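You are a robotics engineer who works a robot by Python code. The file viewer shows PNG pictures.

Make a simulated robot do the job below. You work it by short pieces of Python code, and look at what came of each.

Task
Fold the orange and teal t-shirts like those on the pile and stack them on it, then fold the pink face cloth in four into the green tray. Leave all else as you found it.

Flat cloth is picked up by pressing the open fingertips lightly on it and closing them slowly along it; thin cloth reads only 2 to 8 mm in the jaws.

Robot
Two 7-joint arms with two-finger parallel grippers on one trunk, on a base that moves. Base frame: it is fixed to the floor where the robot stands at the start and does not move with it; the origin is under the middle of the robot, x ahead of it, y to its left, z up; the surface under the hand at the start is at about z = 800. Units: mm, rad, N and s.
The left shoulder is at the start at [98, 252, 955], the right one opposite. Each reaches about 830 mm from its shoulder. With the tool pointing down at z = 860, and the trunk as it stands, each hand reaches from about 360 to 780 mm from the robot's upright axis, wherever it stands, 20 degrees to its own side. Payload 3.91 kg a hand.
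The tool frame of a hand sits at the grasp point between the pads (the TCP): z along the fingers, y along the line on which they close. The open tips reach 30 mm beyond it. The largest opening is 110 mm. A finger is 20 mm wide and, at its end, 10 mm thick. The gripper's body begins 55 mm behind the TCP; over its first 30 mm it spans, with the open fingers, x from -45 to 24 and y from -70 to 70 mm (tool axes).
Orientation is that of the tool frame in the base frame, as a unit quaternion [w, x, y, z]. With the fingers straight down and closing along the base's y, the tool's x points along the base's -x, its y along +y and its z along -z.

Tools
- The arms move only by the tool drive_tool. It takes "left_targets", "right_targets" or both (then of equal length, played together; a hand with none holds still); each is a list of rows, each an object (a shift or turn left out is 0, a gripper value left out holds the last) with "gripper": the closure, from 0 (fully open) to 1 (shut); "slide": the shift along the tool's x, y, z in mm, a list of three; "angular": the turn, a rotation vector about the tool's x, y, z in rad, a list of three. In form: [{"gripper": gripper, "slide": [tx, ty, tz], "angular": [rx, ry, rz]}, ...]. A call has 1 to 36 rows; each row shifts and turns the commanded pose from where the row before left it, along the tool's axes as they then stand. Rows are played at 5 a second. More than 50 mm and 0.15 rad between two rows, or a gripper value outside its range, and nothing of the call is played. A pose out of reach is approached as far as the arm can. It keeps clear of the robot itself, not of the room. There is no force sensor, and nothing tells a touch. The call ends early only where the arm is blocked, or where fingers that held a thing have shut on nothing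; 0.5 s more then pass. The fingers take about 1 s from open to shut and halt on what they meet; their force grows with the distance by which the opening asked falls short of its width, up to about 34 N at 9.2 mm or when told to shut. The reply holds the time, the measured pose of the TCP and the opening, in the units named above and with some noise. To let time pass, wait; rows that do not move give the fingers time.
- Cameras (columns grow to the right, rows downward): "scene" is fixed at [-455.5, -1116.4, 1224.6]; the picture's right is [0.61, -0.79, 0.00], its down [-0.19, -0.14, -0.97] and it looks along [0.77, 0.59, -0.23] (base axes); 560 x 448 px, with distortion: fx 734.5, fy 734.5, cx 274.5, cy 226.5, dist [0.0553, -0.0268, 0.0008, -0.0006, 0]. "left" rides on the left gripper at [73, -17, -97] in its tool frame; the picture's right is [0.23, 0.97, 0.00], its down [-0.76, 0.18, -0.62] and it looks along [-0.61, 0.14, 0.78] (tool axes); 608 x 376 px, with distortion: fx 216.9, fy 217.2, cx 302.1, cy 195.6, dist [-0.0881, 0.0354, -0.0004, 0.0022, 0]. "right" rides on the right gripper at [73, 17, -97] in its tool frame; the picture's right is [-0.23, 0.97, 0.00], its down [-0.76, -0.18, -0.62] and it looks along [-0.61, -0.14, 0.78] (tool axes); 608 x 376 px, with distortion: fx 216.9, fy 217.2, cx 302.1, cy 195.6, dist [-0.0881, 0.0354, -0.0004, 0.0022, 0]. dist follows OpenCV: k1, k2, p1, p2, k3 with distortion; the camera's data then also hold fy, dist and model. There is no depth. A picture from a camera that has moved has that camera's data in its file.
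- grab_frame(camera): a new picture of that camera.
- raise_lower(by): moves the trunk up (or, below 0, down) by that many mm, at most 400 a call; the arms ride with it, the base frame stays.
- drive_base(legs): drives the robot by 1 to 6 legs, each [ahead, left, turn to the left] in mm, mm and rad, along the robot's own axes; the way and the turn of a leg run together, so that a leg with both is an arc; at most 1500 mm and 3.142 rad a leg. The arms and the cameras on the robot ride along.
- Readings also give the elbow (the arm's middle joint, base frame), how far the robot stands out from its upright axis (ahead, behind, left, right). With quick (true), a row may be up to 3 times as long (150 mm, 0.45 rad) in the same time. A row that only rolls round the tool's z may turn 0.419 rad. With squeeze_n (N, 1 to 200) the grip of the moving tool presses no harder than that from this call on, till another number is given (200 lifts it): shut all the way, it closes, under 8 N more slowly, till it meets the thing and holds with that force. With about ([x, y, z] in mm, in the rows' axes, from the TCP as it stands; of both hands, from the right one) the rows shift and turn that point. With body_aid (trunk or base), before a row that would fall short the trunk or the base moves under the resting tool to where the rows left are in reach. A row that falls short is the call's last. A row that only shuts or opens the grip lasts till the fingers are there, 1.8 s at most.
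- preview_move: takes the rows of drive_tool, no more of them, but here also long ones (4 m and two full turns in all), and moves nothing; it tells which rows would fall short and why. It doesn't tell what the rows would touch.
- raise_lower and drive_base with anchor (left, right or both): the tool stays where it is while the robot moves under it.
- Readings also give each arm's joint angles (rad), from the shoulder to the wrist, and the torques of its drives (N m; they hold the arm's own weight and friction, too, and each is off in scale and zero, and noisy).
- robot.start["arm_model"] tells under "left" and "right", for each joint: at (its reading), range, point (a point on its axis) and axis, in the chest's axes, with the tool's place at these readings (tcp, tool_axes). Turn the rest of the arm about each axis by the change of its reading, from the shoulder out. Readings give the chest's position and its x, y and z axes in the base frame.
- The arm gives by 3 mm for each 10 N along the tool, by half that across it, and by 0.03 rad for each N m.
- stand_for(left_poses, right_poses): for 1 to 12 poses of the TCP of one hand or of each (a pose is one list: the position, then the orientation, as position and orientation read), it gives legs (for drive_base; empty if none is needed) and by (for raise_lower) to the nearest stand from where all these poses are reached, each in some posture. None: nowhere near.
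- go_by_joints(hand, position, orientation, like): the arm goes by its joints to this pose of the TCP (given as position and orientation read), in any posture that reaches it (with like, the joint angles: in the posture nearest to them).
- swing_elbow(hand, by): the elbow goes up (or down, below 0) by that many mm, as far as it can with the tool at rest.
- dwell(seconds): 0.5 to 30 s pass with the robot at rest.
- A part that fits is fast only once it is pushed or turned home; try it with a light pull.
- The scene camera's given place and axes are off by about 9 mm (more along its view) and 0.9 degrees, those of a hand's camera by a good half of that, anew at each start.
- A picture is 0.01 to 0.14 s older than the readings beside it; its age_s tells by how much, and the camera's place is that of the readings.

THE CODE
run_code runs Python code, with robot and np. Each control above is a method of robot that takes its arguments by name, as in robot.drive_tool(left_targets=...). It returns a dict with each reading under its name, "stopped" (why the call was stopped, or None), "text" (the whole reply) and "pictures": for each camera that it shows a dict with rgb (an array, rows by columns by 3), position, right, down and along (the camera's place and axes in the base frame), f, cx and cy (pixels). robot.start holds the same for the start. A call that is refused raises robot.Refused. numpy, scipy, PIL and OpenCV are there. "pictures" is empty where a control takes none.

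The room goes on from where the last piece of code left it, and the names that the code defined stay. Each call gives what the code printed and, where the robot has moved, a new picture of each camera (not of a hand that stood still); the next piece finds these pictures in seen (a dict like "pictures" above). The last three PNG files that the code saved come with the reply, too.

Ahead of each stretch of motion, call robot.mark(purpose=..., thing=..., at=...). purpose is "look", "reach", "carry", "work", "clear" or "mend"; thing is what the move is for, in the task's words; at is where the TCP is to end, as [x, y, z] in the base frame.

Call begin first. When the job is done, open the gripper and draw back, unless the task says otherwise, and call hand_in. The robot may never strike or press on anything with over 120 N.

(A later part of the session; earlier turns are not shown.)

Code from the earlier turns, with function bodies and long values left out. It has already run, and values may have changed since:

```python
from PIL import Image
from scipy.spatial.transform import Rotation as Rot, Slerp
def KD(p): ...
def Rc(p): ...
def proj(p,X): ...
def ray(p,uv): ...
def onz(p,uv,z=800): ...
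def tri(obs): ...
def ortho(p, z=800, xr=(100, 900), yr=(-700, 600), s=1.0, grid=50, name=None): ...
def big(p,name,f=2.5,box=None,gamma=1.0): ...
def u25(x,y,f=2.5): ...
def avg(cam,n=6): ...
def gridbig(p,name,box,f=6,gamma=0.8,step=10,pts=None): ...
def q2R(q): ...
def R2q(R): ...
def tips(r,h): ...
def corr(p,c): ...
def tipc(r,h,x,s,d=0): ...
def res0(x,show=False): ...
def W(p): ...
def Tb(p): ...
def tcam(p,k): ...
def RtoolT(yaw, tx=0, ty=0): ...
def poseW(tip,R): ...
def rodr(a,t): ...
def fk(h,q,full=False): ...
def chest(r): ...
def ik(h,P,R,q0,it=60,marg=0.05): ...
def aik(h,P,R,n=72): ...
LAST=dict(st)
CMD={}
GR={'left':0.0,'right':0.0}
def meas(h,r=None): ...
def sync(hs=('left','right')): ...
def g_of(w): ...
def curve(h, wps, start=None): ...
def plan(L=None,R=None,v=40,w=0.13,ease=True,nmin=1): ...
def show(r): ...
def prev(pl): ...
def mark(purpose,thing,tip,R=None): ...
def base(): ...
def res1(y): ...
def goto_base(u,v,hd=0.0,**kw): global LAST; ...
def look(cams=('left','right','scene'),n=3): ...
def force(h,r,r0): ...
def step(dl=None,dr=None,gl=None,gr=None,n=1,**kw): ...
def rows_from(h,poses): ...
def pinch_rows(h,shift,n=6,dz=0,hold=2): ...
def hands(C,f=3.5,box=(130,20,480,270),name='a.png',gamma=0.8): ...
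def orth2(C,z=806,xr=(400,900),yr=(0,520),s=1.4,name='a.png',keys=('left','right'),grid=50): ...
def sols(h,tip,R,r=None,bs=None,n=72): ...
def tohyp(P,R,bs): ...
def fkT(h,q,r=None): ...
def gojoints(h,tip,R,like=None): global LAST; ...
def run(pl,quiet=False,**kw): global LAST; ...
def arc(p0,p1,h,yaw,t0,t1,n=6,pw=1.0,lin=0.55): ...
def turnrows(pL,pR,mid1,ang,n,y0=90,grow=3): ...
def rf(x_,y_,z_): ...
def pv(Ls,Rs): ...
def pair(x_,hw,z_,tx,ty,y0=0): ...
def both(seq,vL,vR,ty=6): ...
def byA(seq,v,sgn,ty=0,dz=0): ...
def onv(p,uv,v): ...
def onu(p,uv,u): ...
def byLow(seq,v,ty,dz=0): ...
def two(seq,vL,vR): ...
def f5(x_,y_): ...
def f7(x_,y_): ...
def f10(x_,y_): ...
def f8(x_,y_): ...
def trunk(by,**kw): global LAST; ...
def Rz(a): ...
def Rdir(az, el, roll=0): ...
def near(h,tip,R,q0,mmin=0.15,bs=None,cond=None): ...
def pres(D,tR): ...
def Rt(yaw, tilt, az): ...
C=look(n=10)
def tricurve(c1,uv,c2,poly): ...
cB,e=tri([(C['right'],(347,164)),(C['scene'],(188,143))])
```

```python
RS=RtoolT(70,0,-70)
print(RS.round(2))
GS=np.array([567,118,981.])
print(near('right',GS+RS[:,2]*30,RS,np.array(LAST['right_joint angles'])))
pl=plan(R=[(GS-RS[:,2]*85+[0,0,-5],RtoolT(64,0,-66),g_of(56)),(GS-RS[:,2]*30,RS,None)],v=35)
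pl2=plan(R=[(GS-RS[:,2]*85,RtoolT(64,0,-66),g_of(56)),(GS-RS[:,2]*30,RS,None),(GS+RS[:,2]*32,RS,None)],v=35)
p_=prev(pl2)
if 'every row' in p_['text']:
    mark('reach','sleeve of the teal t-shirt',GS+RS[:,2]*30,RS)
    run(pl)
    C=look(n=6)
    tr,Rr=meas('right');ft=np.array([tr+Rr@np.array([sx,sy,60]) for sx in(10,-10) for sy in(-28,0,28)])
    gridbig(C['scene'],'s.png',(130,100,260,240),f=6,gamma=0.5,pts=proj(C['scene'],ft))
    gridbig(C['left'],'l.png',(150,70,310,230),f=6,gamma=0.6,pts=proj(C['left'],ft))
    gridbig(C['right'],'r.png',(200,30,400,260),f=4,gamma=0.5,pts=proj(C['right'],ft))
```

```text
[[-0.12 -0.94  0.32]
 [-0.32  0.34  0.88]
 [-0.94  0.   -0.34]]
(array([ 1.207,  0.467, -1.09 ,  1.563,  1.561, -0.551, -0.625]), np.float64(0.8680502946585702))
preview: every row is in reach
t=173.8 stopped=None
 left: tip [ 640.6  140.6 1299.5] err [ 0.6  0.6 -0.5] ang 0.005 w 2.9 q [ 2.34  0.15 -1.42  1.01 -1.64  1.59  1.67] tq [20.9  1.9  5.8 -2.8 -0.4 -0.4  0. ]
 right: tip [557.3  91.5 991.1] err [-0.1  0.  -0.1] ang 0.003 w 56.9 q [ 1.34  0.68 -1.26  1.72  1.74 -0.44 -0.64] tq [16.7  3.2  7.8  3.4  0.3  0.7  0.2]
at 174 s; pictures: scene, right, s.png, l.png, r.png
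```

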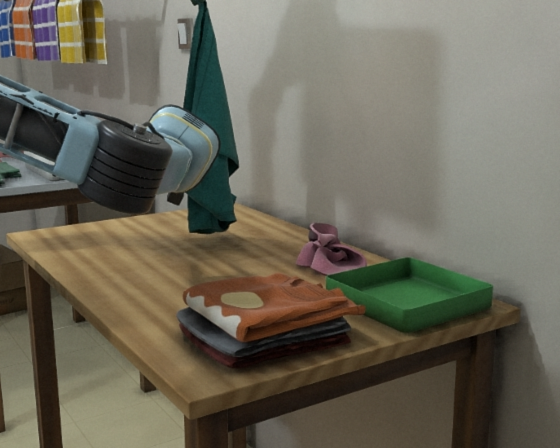

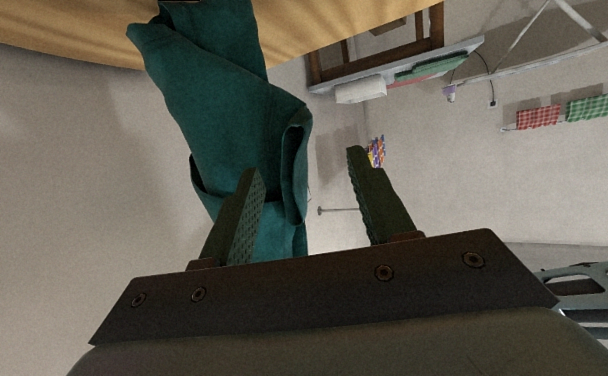

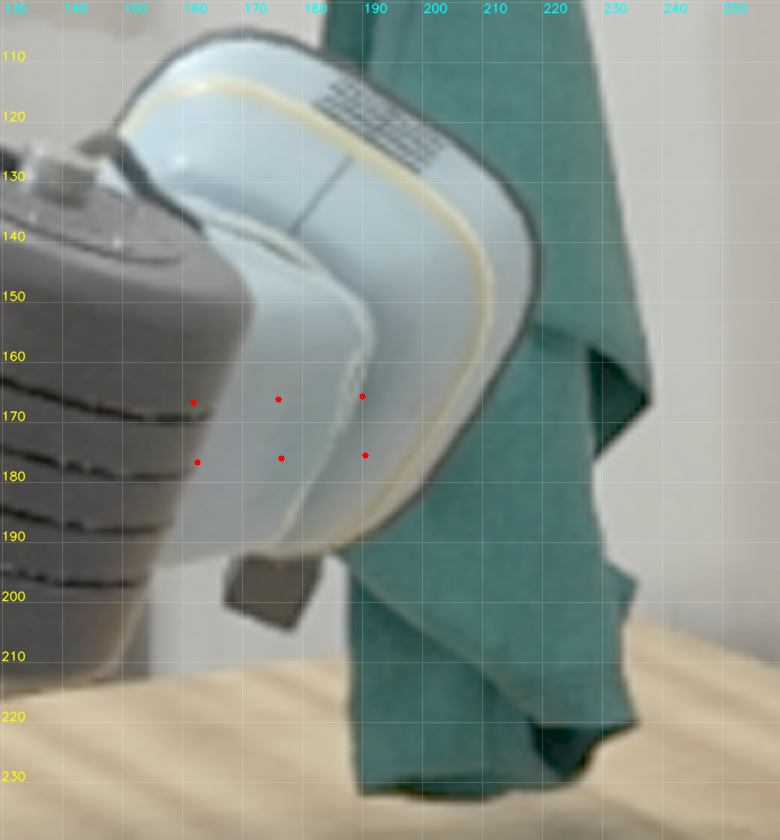

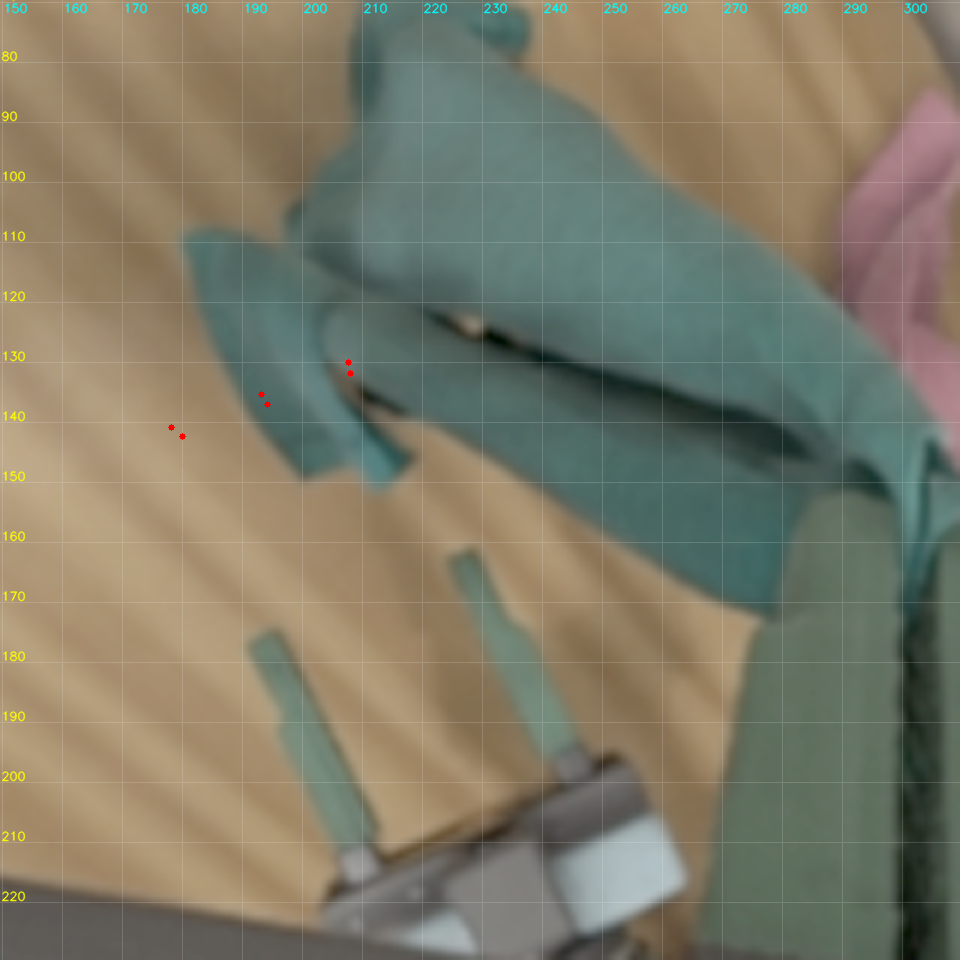

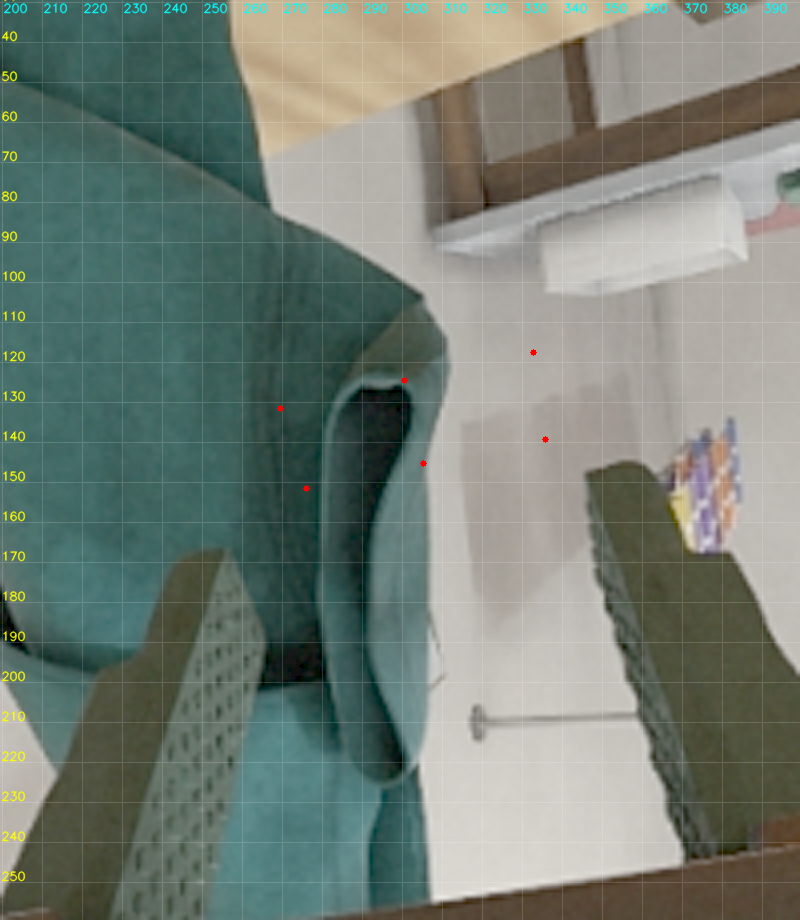

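```python
sT,e=tri([(C['right'],(294,123)),(C['left'],(200,149))]);print(sT.round(1),e,(Rr.T@(sT-tr)).round(1))
d=Rr.T@(sT-tr)
t0,_=CMD['right']
off=np.array([d[0]-14,d[1]+1,0]);print(off)
a=t0+RS@(off+[0,0,d[2]-8]);b=t0+RS@(off+[0,1,d[2]+29])
pl={'right':[((t0+a)/2,RS,GR['right']),(a,RS,None),((a+b)/2,RS,None),(b,RS,g_of(50)),(b,RS,1.0)]}
if abs(off).max()<20:
    run(pl)
    C=look(n=5)
    gridbig(C['left'],'l.png',(150,70,310,230),f=5,gamma=0.6)
    gridbig(C['right'],'r.png',(200,30,400,260),f=4,gamma=0.5)
```

```text
[567.5 116.2 959.6] [1.2, 1.2] [20.4 -1.  36. ]
[ 6.403 -0.04   0.   ]
t=175.9 stopped=None
 left: tip [ 640.7  140.8 1299.4] err [ 0.7  0.8 -0.6] ang 0.005 w 2.9 q [ 2.33  0.15 -1.43  1.01 -1.64  1.59  1.67] tq [21.6  1.6  5.9 -3.  -0.4 -0.3  0. ]
 right: tip [576.8 147.1 962.5] err [ 0.2 -0.  -0.5] ang 0.006 w 2.9 q [ 1.34  0.5  -1.3   1.55  1.7  -0.4  -0.65] tq [16.8  1.   7.6  3.5  0.4  0.6  0.2]
at 176 s; pictures: scene, right, l.png, r.png
```

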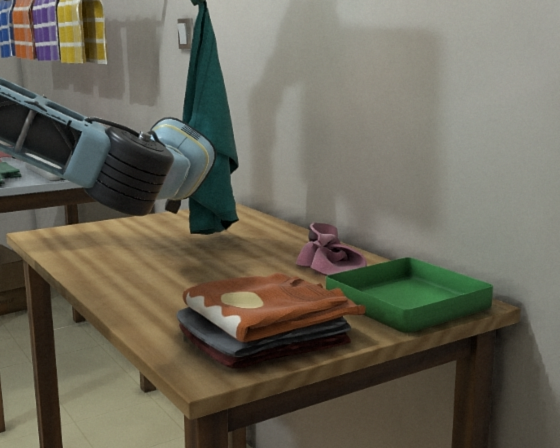

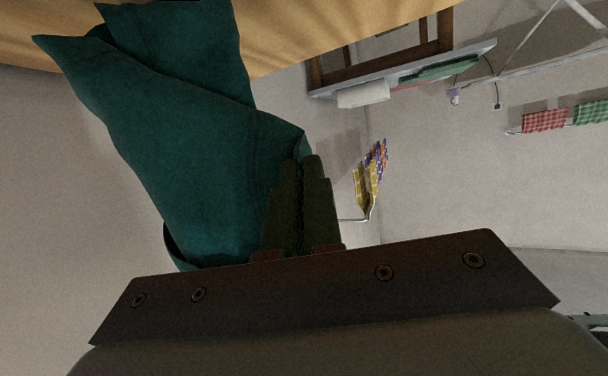

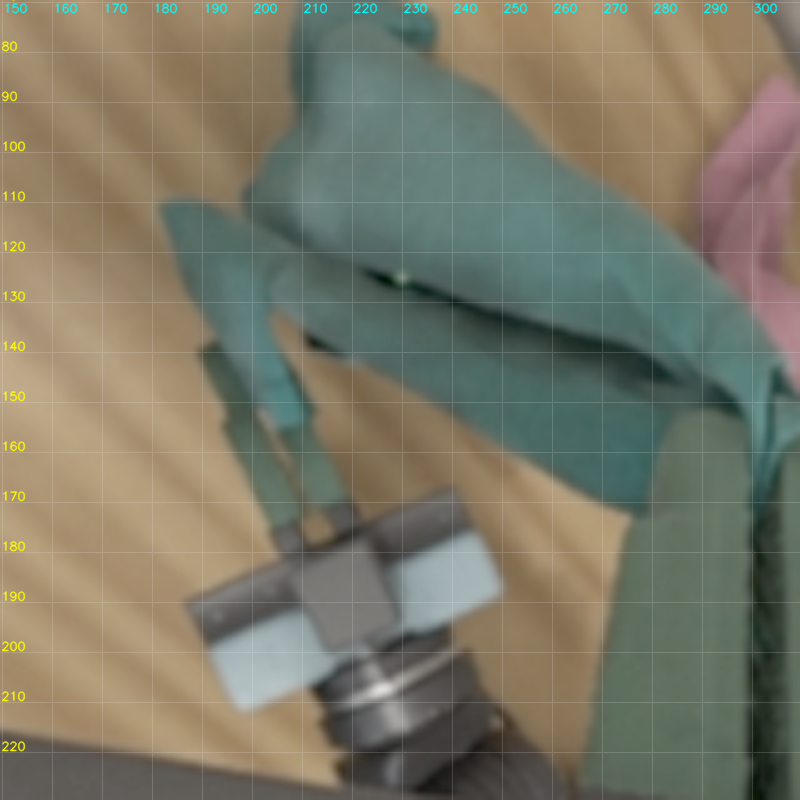

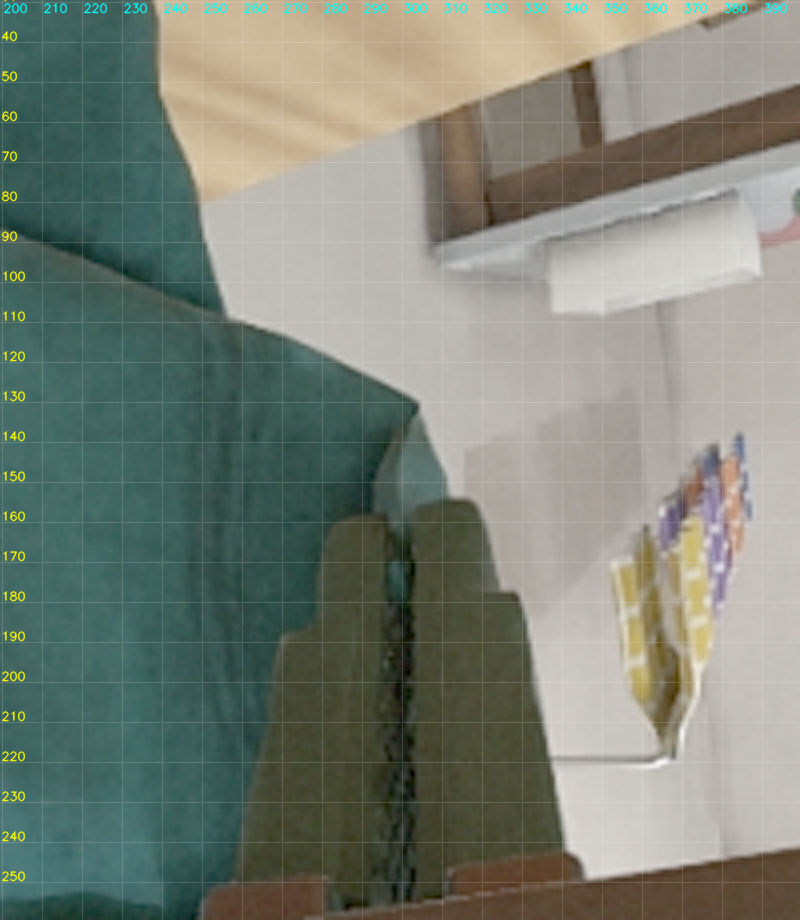

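```python
qL=np.array(LAST['left_joint angles']);qR=np.array(LAST['right_joint angles'])
pL1=np.array([620,300,1270.]);pR1=np.array([620,-30,1315.])
RL4=Rt(270,52,-68);RR4=RtoolT(90,32,0)
print(near('left',pL1,RL4,qL),near('right',pR1,RR4,qR))
pL0=CMD['left'][0];pR0=CMD['right'][0]
d0=pR0-pL0;d1=pR1-pL1
def slerp_v(a,b,f):
    ra=Rot.align_vectors([b/np.linalg.norm(b)],[a/np.linalg.norm(a)])[0].as_rotvec()
    return Rot.from_rotvec(ra*f).apply(a/np.linalg.norm(a))
def slR(A,B,f): return Slerp([0,1],Rot.from_matrix([A,B]))(f).as_matrix()
Lw=[];Rw=[]
for f in(0.2,0.4,0.6,0.8,1.0):
    pl_=pL0+(pL1-pL0)*f;ln=np.interp(f,[0,0.2,1],[np.linalg.norm(d0),325,np.linalg.norm(d1)])
    Lw.append((pl_,slR(CMD['left'][1],RL4,f),None));Rw.append((pl_+slerp_v(d0,d1,f)*ln,slR(CMD['right'][1],RR4,f),None))
    print(Lw[-1][0].round(0),Rw[-1][0].round(0))
pl=plan(L=Lw,R=Rw,v=35)
print(len(pl['left']))
p_=prev(pl)
if 'every row' in p_['text']:
    mark('work','teal t-shirt',pR1,RR4)
    run(pl)
    C=look(n=5);big(C['scene'],'s.png',2,gamma=0.7);big(C['left'],'l.png',2,gamma=0.8);big(C['right'],'r.png',2,gamma=0.8)
```

```text
(array([ 2.002,  0.773, -1.141,  1.277, -1.108,  1.339,  2.166]), np.float64(0.6684710850104665)) (array([ 2.429,  0.379, -1.537,  1.258,  1.555, -1.594, -0.697]), np.float64(0.41352209724866906))
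[ 636.  172. 1294.] [576.  69. 992.]
[ 632.  204. 1288.] [ 579.    1. 1037.]
[ 628.  236. 1282.] [ 589.  -43. 1112.]
[ 624.  268. 1276.] [ 603.  -56. 1209.]
[ 620.  300. 1270.] [ 620.  -30. 1315.]
15
preview: every row is in reach
t=180.0 stopped=None
 left: tip [ 621.1  301.  1269. ] err [ 1.1  1.  -1. ] ang 0.007 w 2.9 q [ 1.96  0.76 -1.07  1.26 -1.15  1.37  2.17] tq [20.1 -1.3  7.1 -1.1  0.4 -0.5  0. ]
 right: tip [ 620.1  -28.7 1315.1] err [0.1 1.3 0.1] ang 0.007 w 2.9 q [ 2.37  0.37 -1.44  1.25  1.48 -1.66 -0.7 ] tq [17.5  1.4  6.3 -1.4 -0.4  0.3  0.2]
at 180 s; pictures: scene, right, left, s.png, l.png, r.png
```

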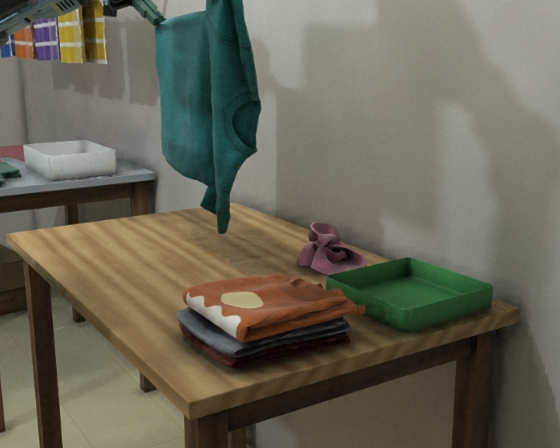

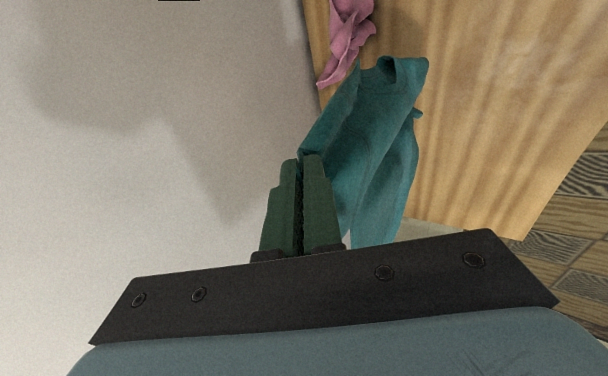

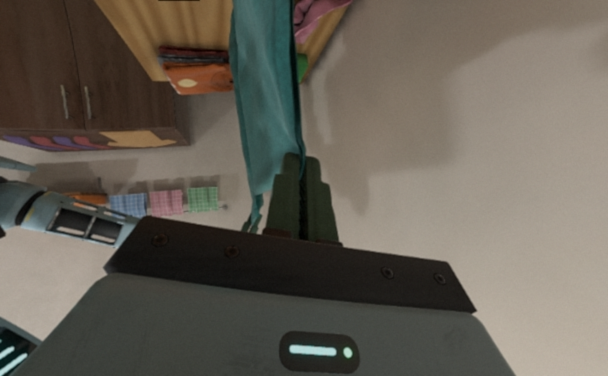

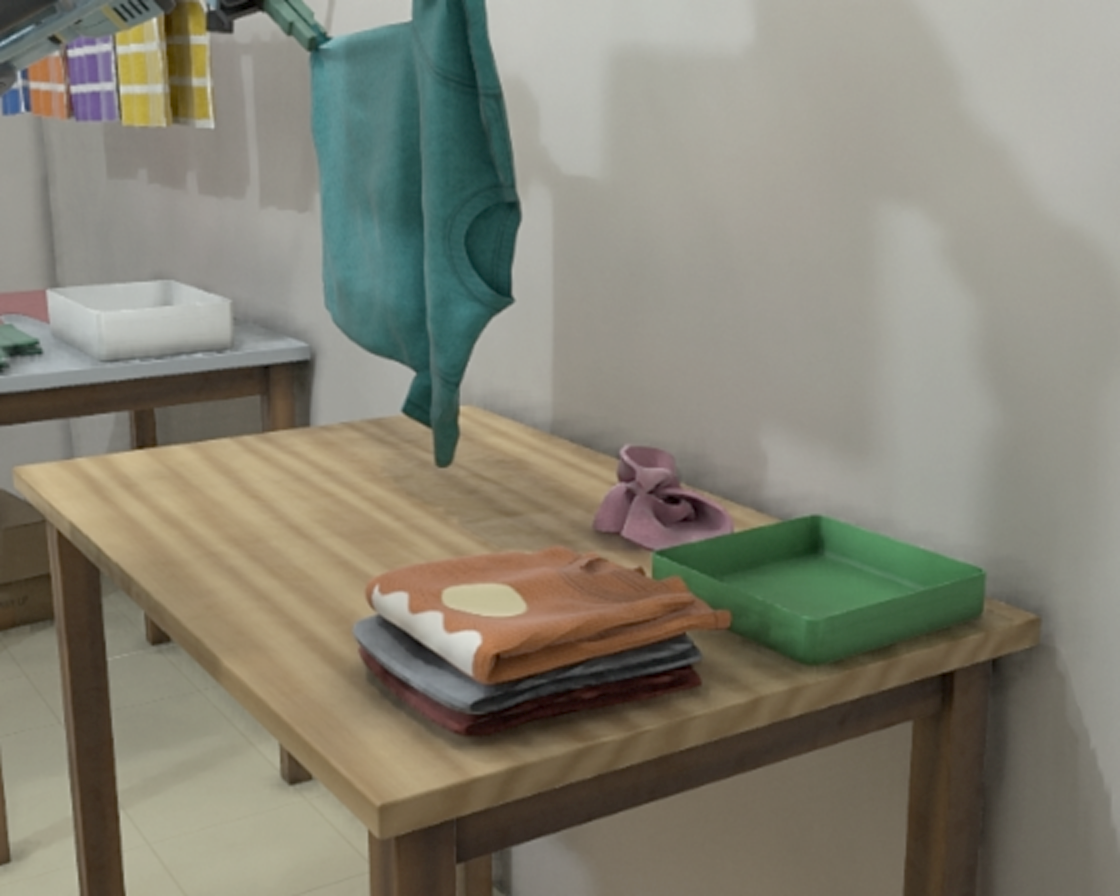

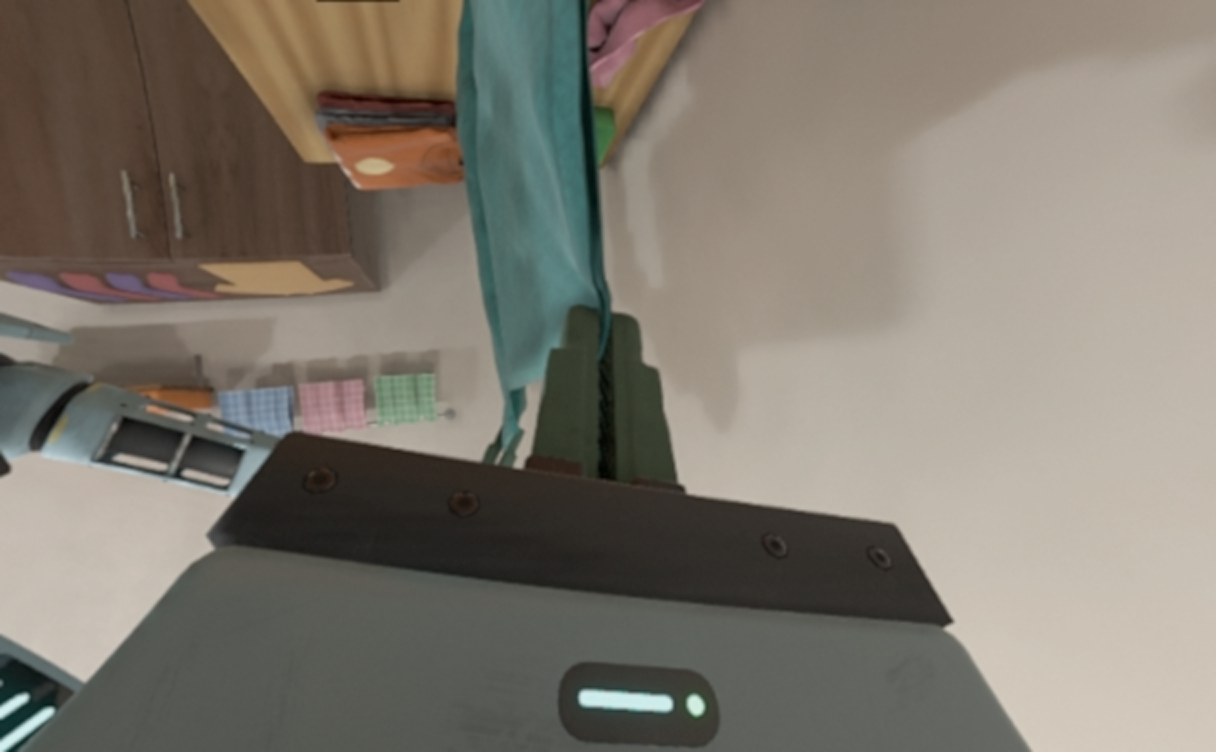

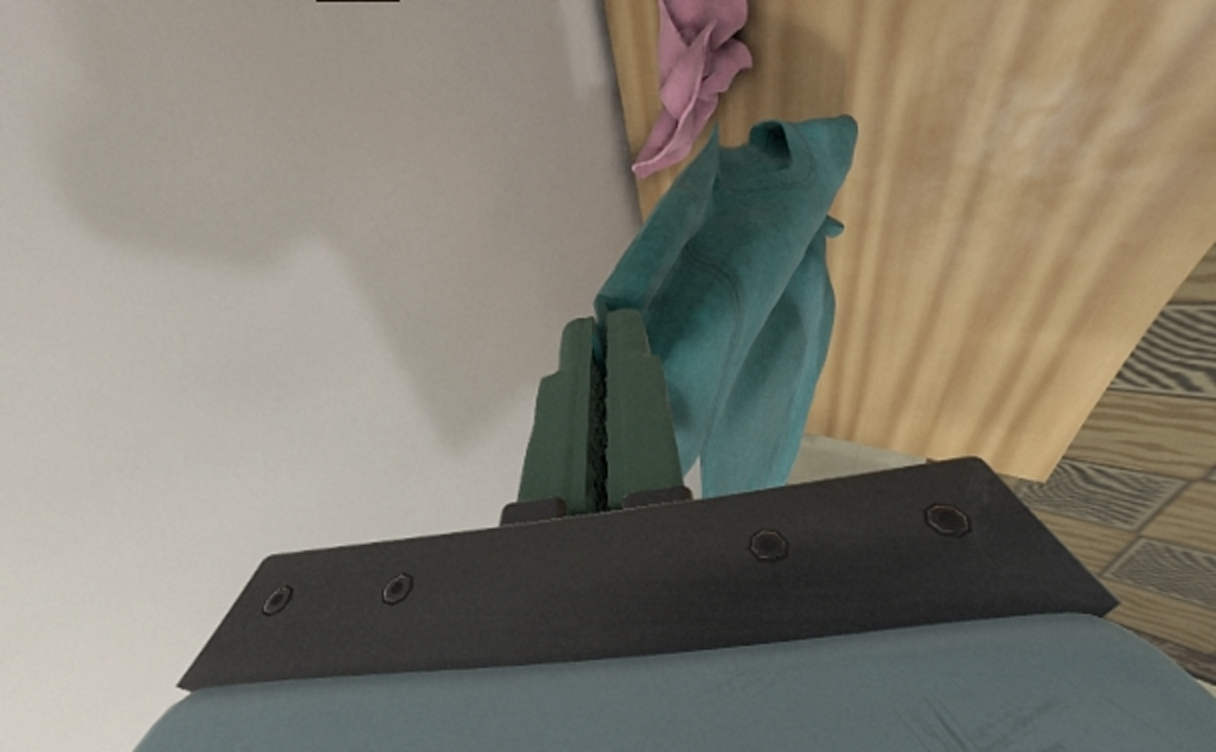

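```python
def laypath():
    b=base();yL=193;yR=-136
    seq=[((720,1250),(722,1298),0,Rt(270,55,-50),RtoolT(90,42,0)),
         ((690,1190),(685,1240),0,Rt(270,55,-52),RtoolT(90,40,0)),
         ((570,1085),(548,1132),1,Rt(270,52,-60),RtoolT(90,32,0)),
         ((440,975),(398,1012),3,Rt(270,48,-70),RtoolT(90,20,0)),
         ((392,915),(340,945),4,Rt(270,46,-75),RtoolT(90,14,0))]
    return plan(L=[(rf(a[0],yL,a[1]),RL_,None) for a,b_,dv,RL_,RR_ in seq],R=[(rf(b_[0],yR+dv,b_[1]),RR_,None) for a,b_,dv,RL_,RR_ in seq],v=[35,30,35,35,30])
pl=laypath();print(len(pl['left']))
p_=prev(pl)
for nm,uv in(('far hem',(163,155)),('far armpit',(208,186)),('far sleeve low',(202,206)),('far tip',(221,233))):
    print(nm,onu(C['scene'],uv,612).round(0))
```

```text
21
preview: every row is in reach
far hem [612. 288. 981.]
far armpit [612.  75. 948.]
far sleeve low [612. 104. 902.]
far tip [612.  25. 863.]
at 182 s; pictures: scene
```

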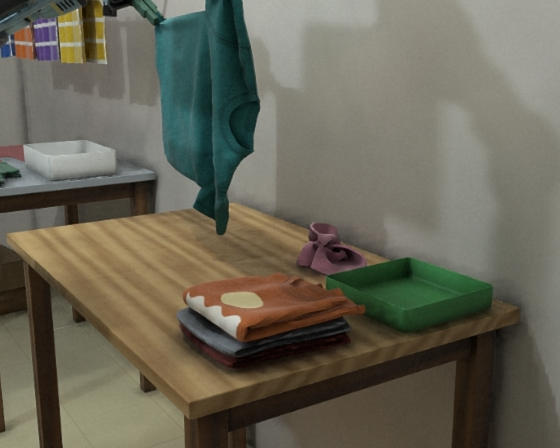

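```python
mark('carry','teal t-shirt',(410,123,945),RtoolT(90,14,0))
r=goto_base(68,255)
pl=laypath();p_=prev(pl)
if 'every row' in p_['text'] and not r['stopped']:
    run(pl)
    C=look(n=5);big(C['scene'],'s.png',2,gamma=0.7);big(C['left'],'l.png',2,gamma=0.8);big(C['right'],'r.png',2,gamma=0.8)
```

```text
t=184.6 stopped=None
 left: tip [ 676.2  449.2 1269.2] err [0. 0. 0.] ang 0.000 w 2.9 q [ 1.96  0.76 -1.07  1.27 -1.15  1.37  2.17] tq [20.2 -0.6  6.9 -0.7  0.3 -0.6  0. ]
 right: tip [ 677.   120.5 1314.7] err [0. 0. 0.] ang 0.000 w 2.9 q [ 2.37  0.37 -1.44  1.25  1.48 -1.66 -0.7 ] tq [18.   0.6  6.1 -2.  -0.3  0.2  0.1]
base [ 67.811 246.187  -0.005]
preview: every row is in reach
t=189.0 stopped=None
 left: tip [459.1 439.3 915.2] err [-0.7  0.1  0.2] ang 0.003 w 2.9 q [ 1.25  1.27 -1.35  2.15 -1.45  0.65  2.2 ] tq [11.2  5.2  6.8  0.9  0.1 -0.4  0.1]
 right: tip [407.2 113.7 944.4] err [-0.6 -0.5 -0.6] ang 0.002 w 2.9 q [ 1.84  0.68 -1.76  2.43  1.15 -1.5   0.21] tq [13.1  0.8  6.1  0.9  0.  -0.1  0.1]
at 189 s; pictures: scene, right, left, s.png, l.png, r.png
```

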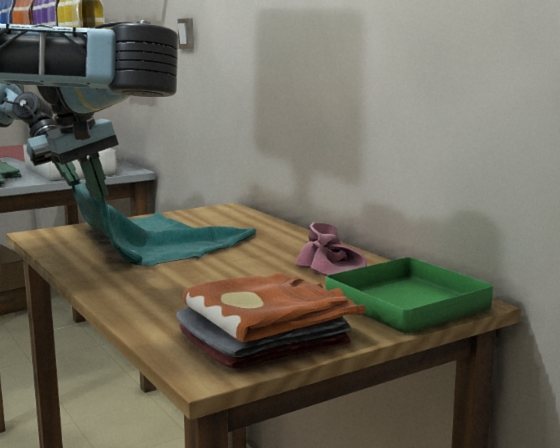

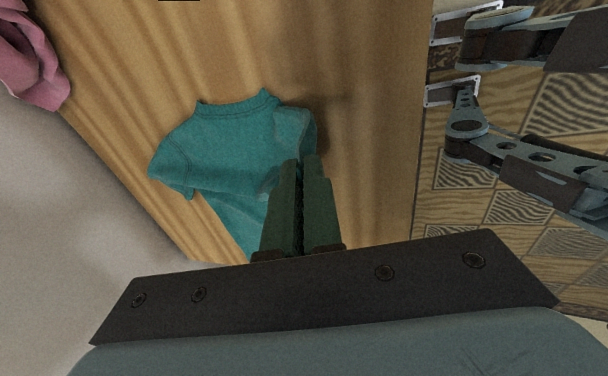

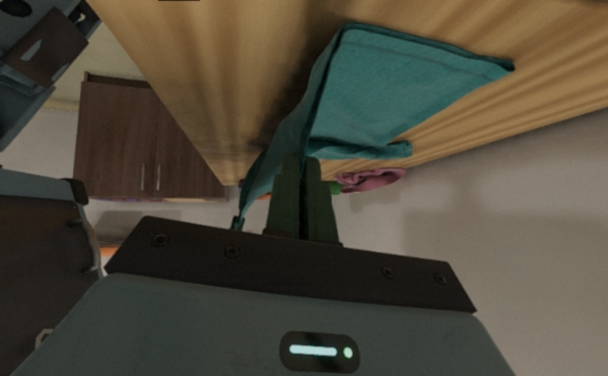

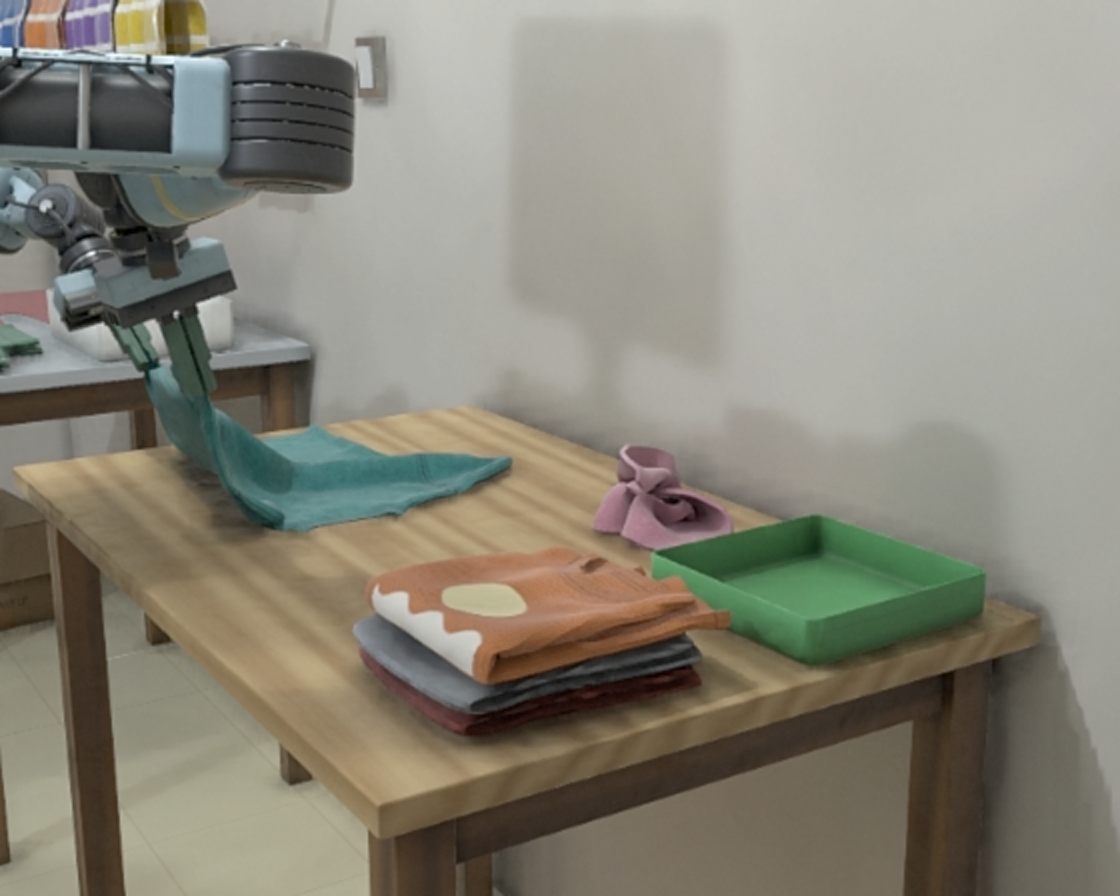

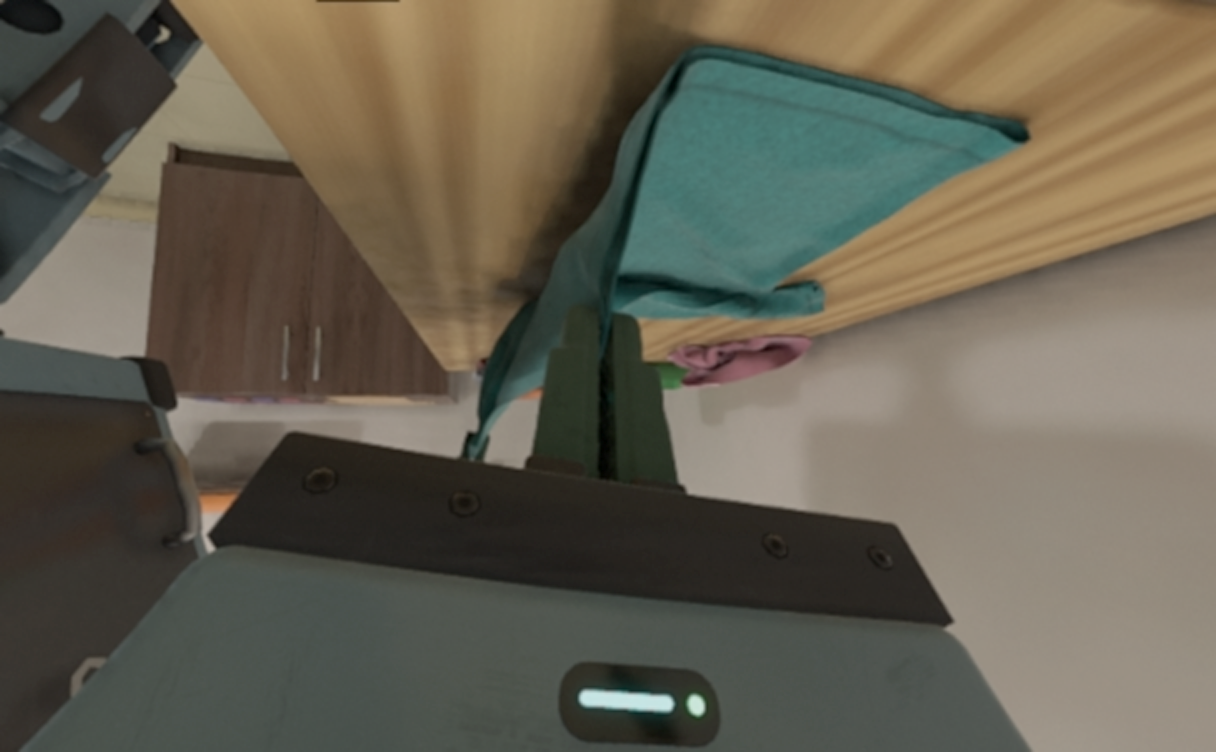

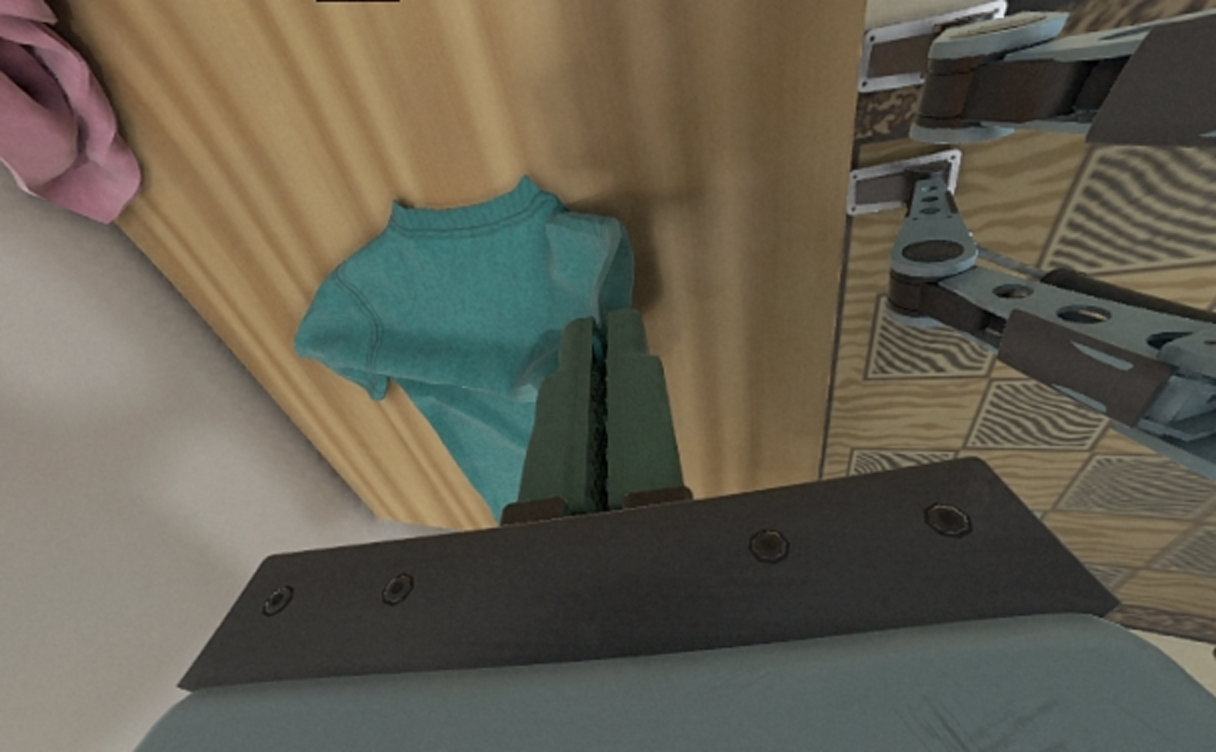

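```python
C=look(n=8);TG=C
Image.fromarray(np.hstack([ortho(C[k],z=804,xr=(380,860),yr=(0,500),s=1.3) for k in('left','right')])).save('a.png')
gridbig(C['scene'],'s.png',(60,170,280,280),f=6,gamma=0.55)
gridbig(C['right'],'r.png',(135,75,335,265),f=5,gamma=0.6)
```

```text
at 190 s; pictures: a.png, s.png, r.png
```

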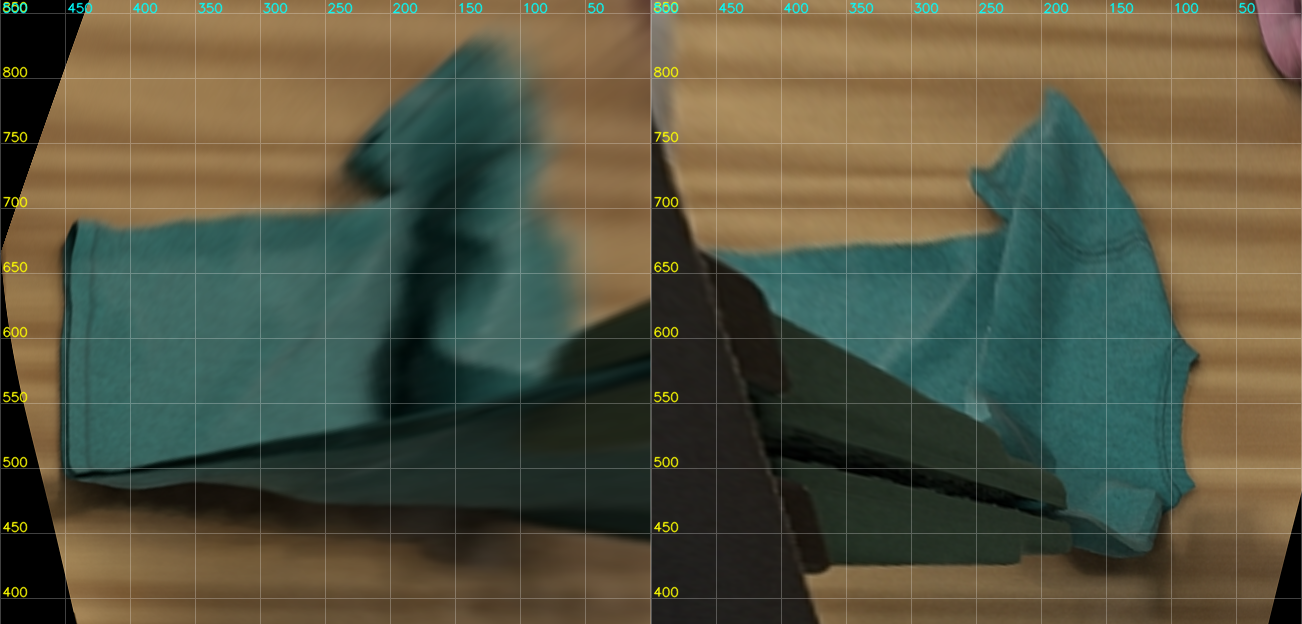

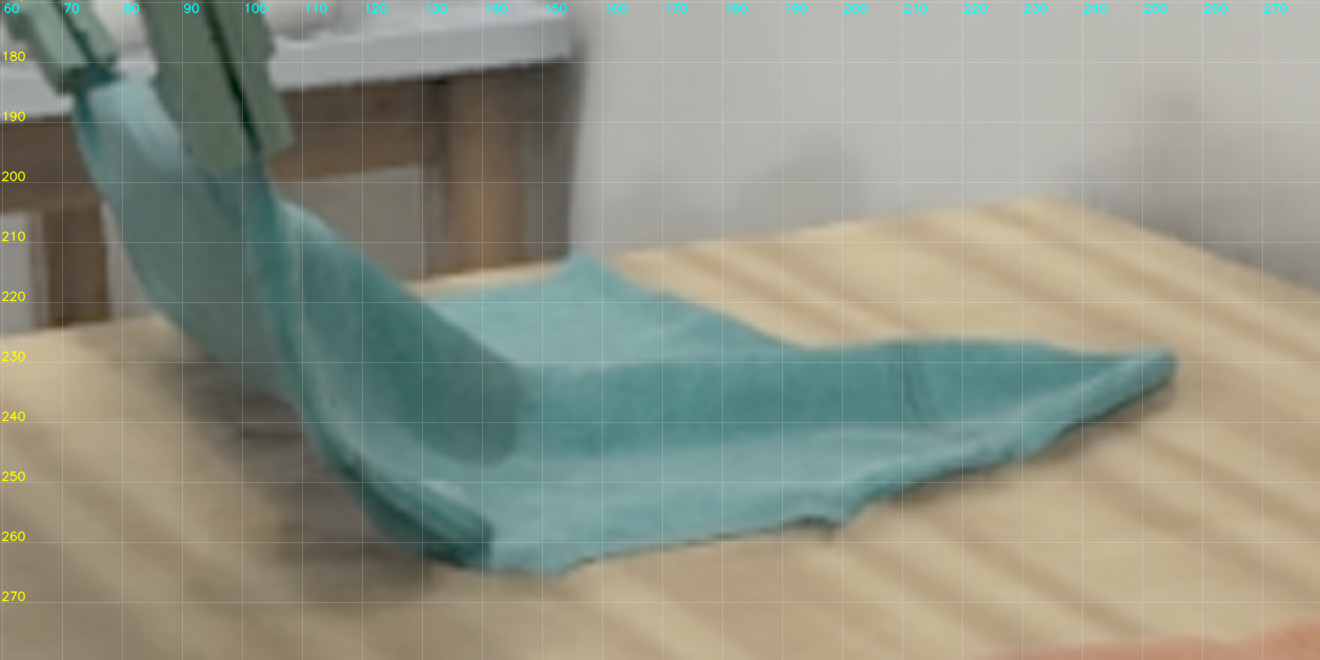

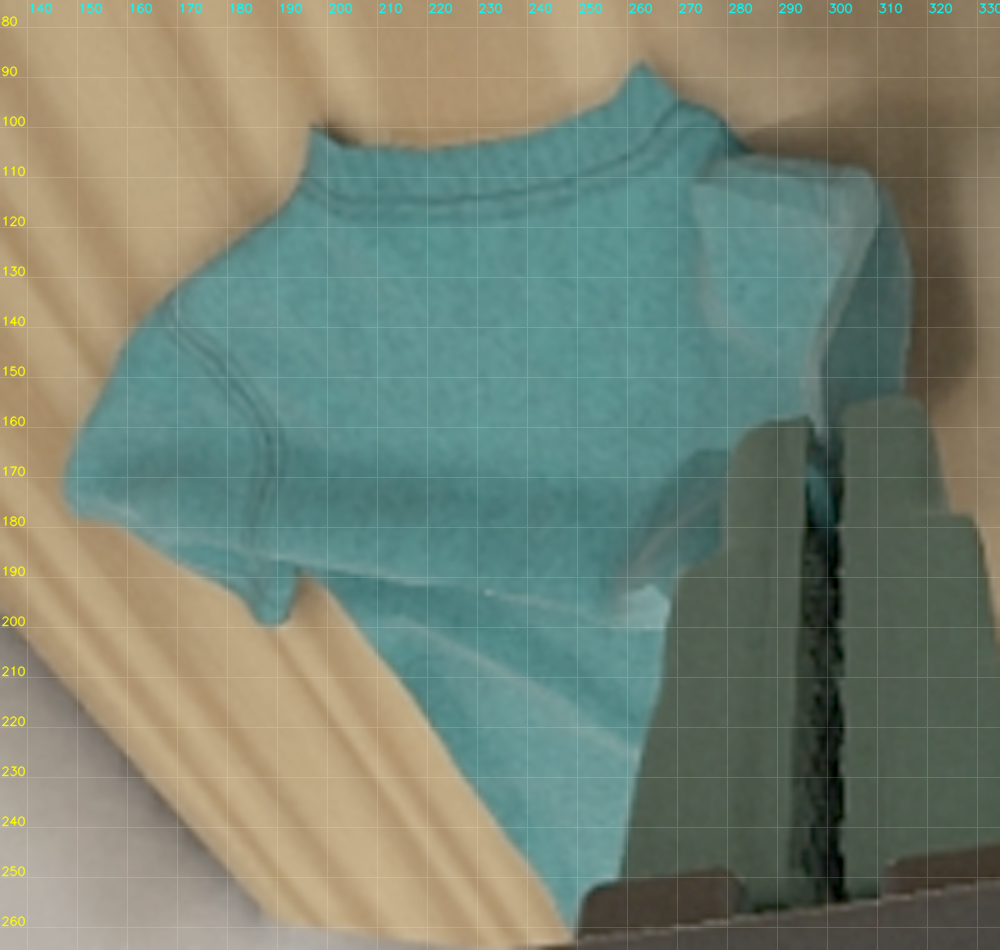

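```python
S,Rr_,Lf=C['scene'],C['right'],C['left']
print('collar near',tri([(Rr_,(263,87)),(S,(151,265))]))
print('collar far',tri([(Rr_,(197,100)),(S,(198,257))]))
print('far tip',tri([(Rr_,(148,174)),(S,(255,230))]))
print('far shoulder',tri([(Rr_,(167,134)),(S,(231,243))]))
print('ridge at seam',tricurve(Rr_,(186,185),S,[(200,227),(211,226.5),(225,226)]))
print('ridge mid',tricurve(Rr_,(235,193),S,[(147,231),(190,228)]))
print('far hem',tri([(Lf,(513,66)),(S,(156,212))]))
print('far hem onz',onz(S,(156,213),808),onz(Lf,(513,68),808))
for uv in((165,218),(175,221),(185,225)): print('seam scene',onz(S,uv,805).round(0),onz(S,uv,808).round(0))
for uv in((200,193),(225,229),(248,261)): print('seam right',onz(Rr_,uv,805).round(0))
gridbig(C['left'],'l.png',(220,10,530,240),f=4,gamma=0.6)
print(Lf['position'],Rr_['position'])
```

```text
collar near (array([487.106,  81.734, 804.201]), [1.1, 1.1])
collar far (array([587.072,  78.968, 804.872]), [0.4, 0.4])
far tip (array([781.548, 184.473, 808.949]), [1.2, 1.2])
far shoulder (array([679.713, 116.422, 807.065]), [5.0, 5.0])
ridge at seam (array([670.3, 200. , 830. ]), [0.0, 0.0], array([207.2, 226.7]))
ridge mid (array([574.8, 218.5, 832.3]), [0.0, 0.0], array([163.1, 229.9]))
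far hem (array([660.738, 457.44 , 814.361]), [1.2, 1.2])
far hem onz [664.639 468.478 808.   ] [678.082 448.504 808.   ]
seam scene [667. 419. 805.] [662. 408. 808.]
seam scene [675. 378. 805.] [670. 367. 808.]
seam scene [678. 330. 805.] [673. 319. 808.]
seam right [681. 237. 805.]
seam right [675. 338. 805.]
seam right [668. 455. 805.]
[422.523 583.031 949.55 ] [ 360.676   42.071 1059.284]
at 190 s; pictures: l.png
```

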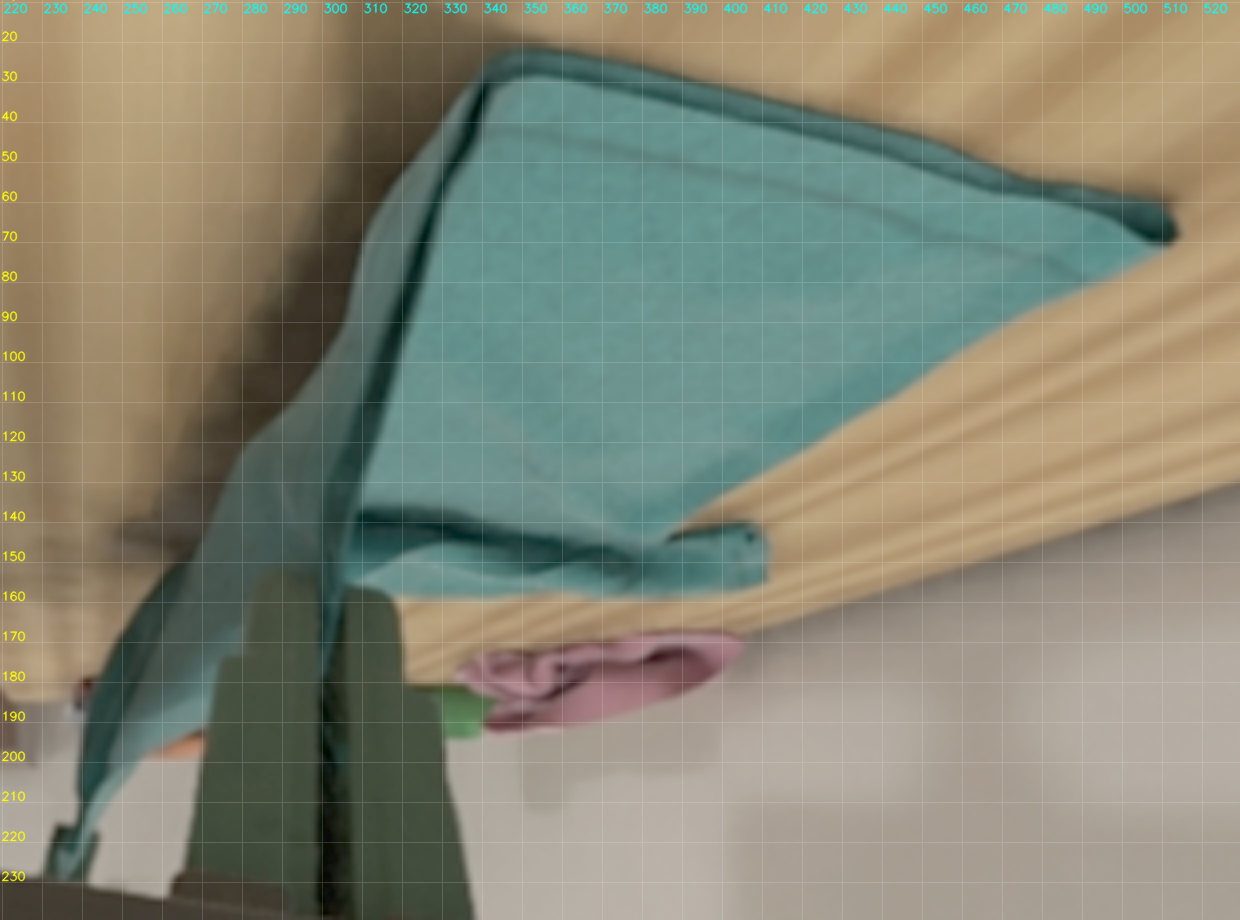

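```python
mark('work','teal t-shirt',(331,152,944),CMD['right'][1])
r=goto_base(-8,285)
C=look(n=6)
Image.fromarray(np.hstack([ortho(C[k],z=804,xr=(300,800),yr=(20,540),s=1.25) for k in('left','right')])).save('a.png')
gridbig(C['scene'],'s.png',(10,160,250,280),f=5,gamma=0.55)
```

```text
t=191.4 stopped=None
 left: tip [381.9 479.4 915.6] err [0. 0. 0.] ang 0.000 w 2.9 q [ 1.25  1.27 -1.35  2.15 -1.45  0.66  2.2 ] tq [10.9  5.6  7.   0.9  0.2 -0.4  0. ]
 right: tip [332.  153.6 944.4] err [0. 0. 0.] ang 0.000 w 2.9 q [ 1.84  0.68 -1.76  2.43  1.16 -1.5   0.21] tq [13.   0.8  5.8  1.   0.  -0.1  0.1]
base [-11.528 286.431   0.001]
at 192 s; pictures: scene, right, left, a.png, s.png
```

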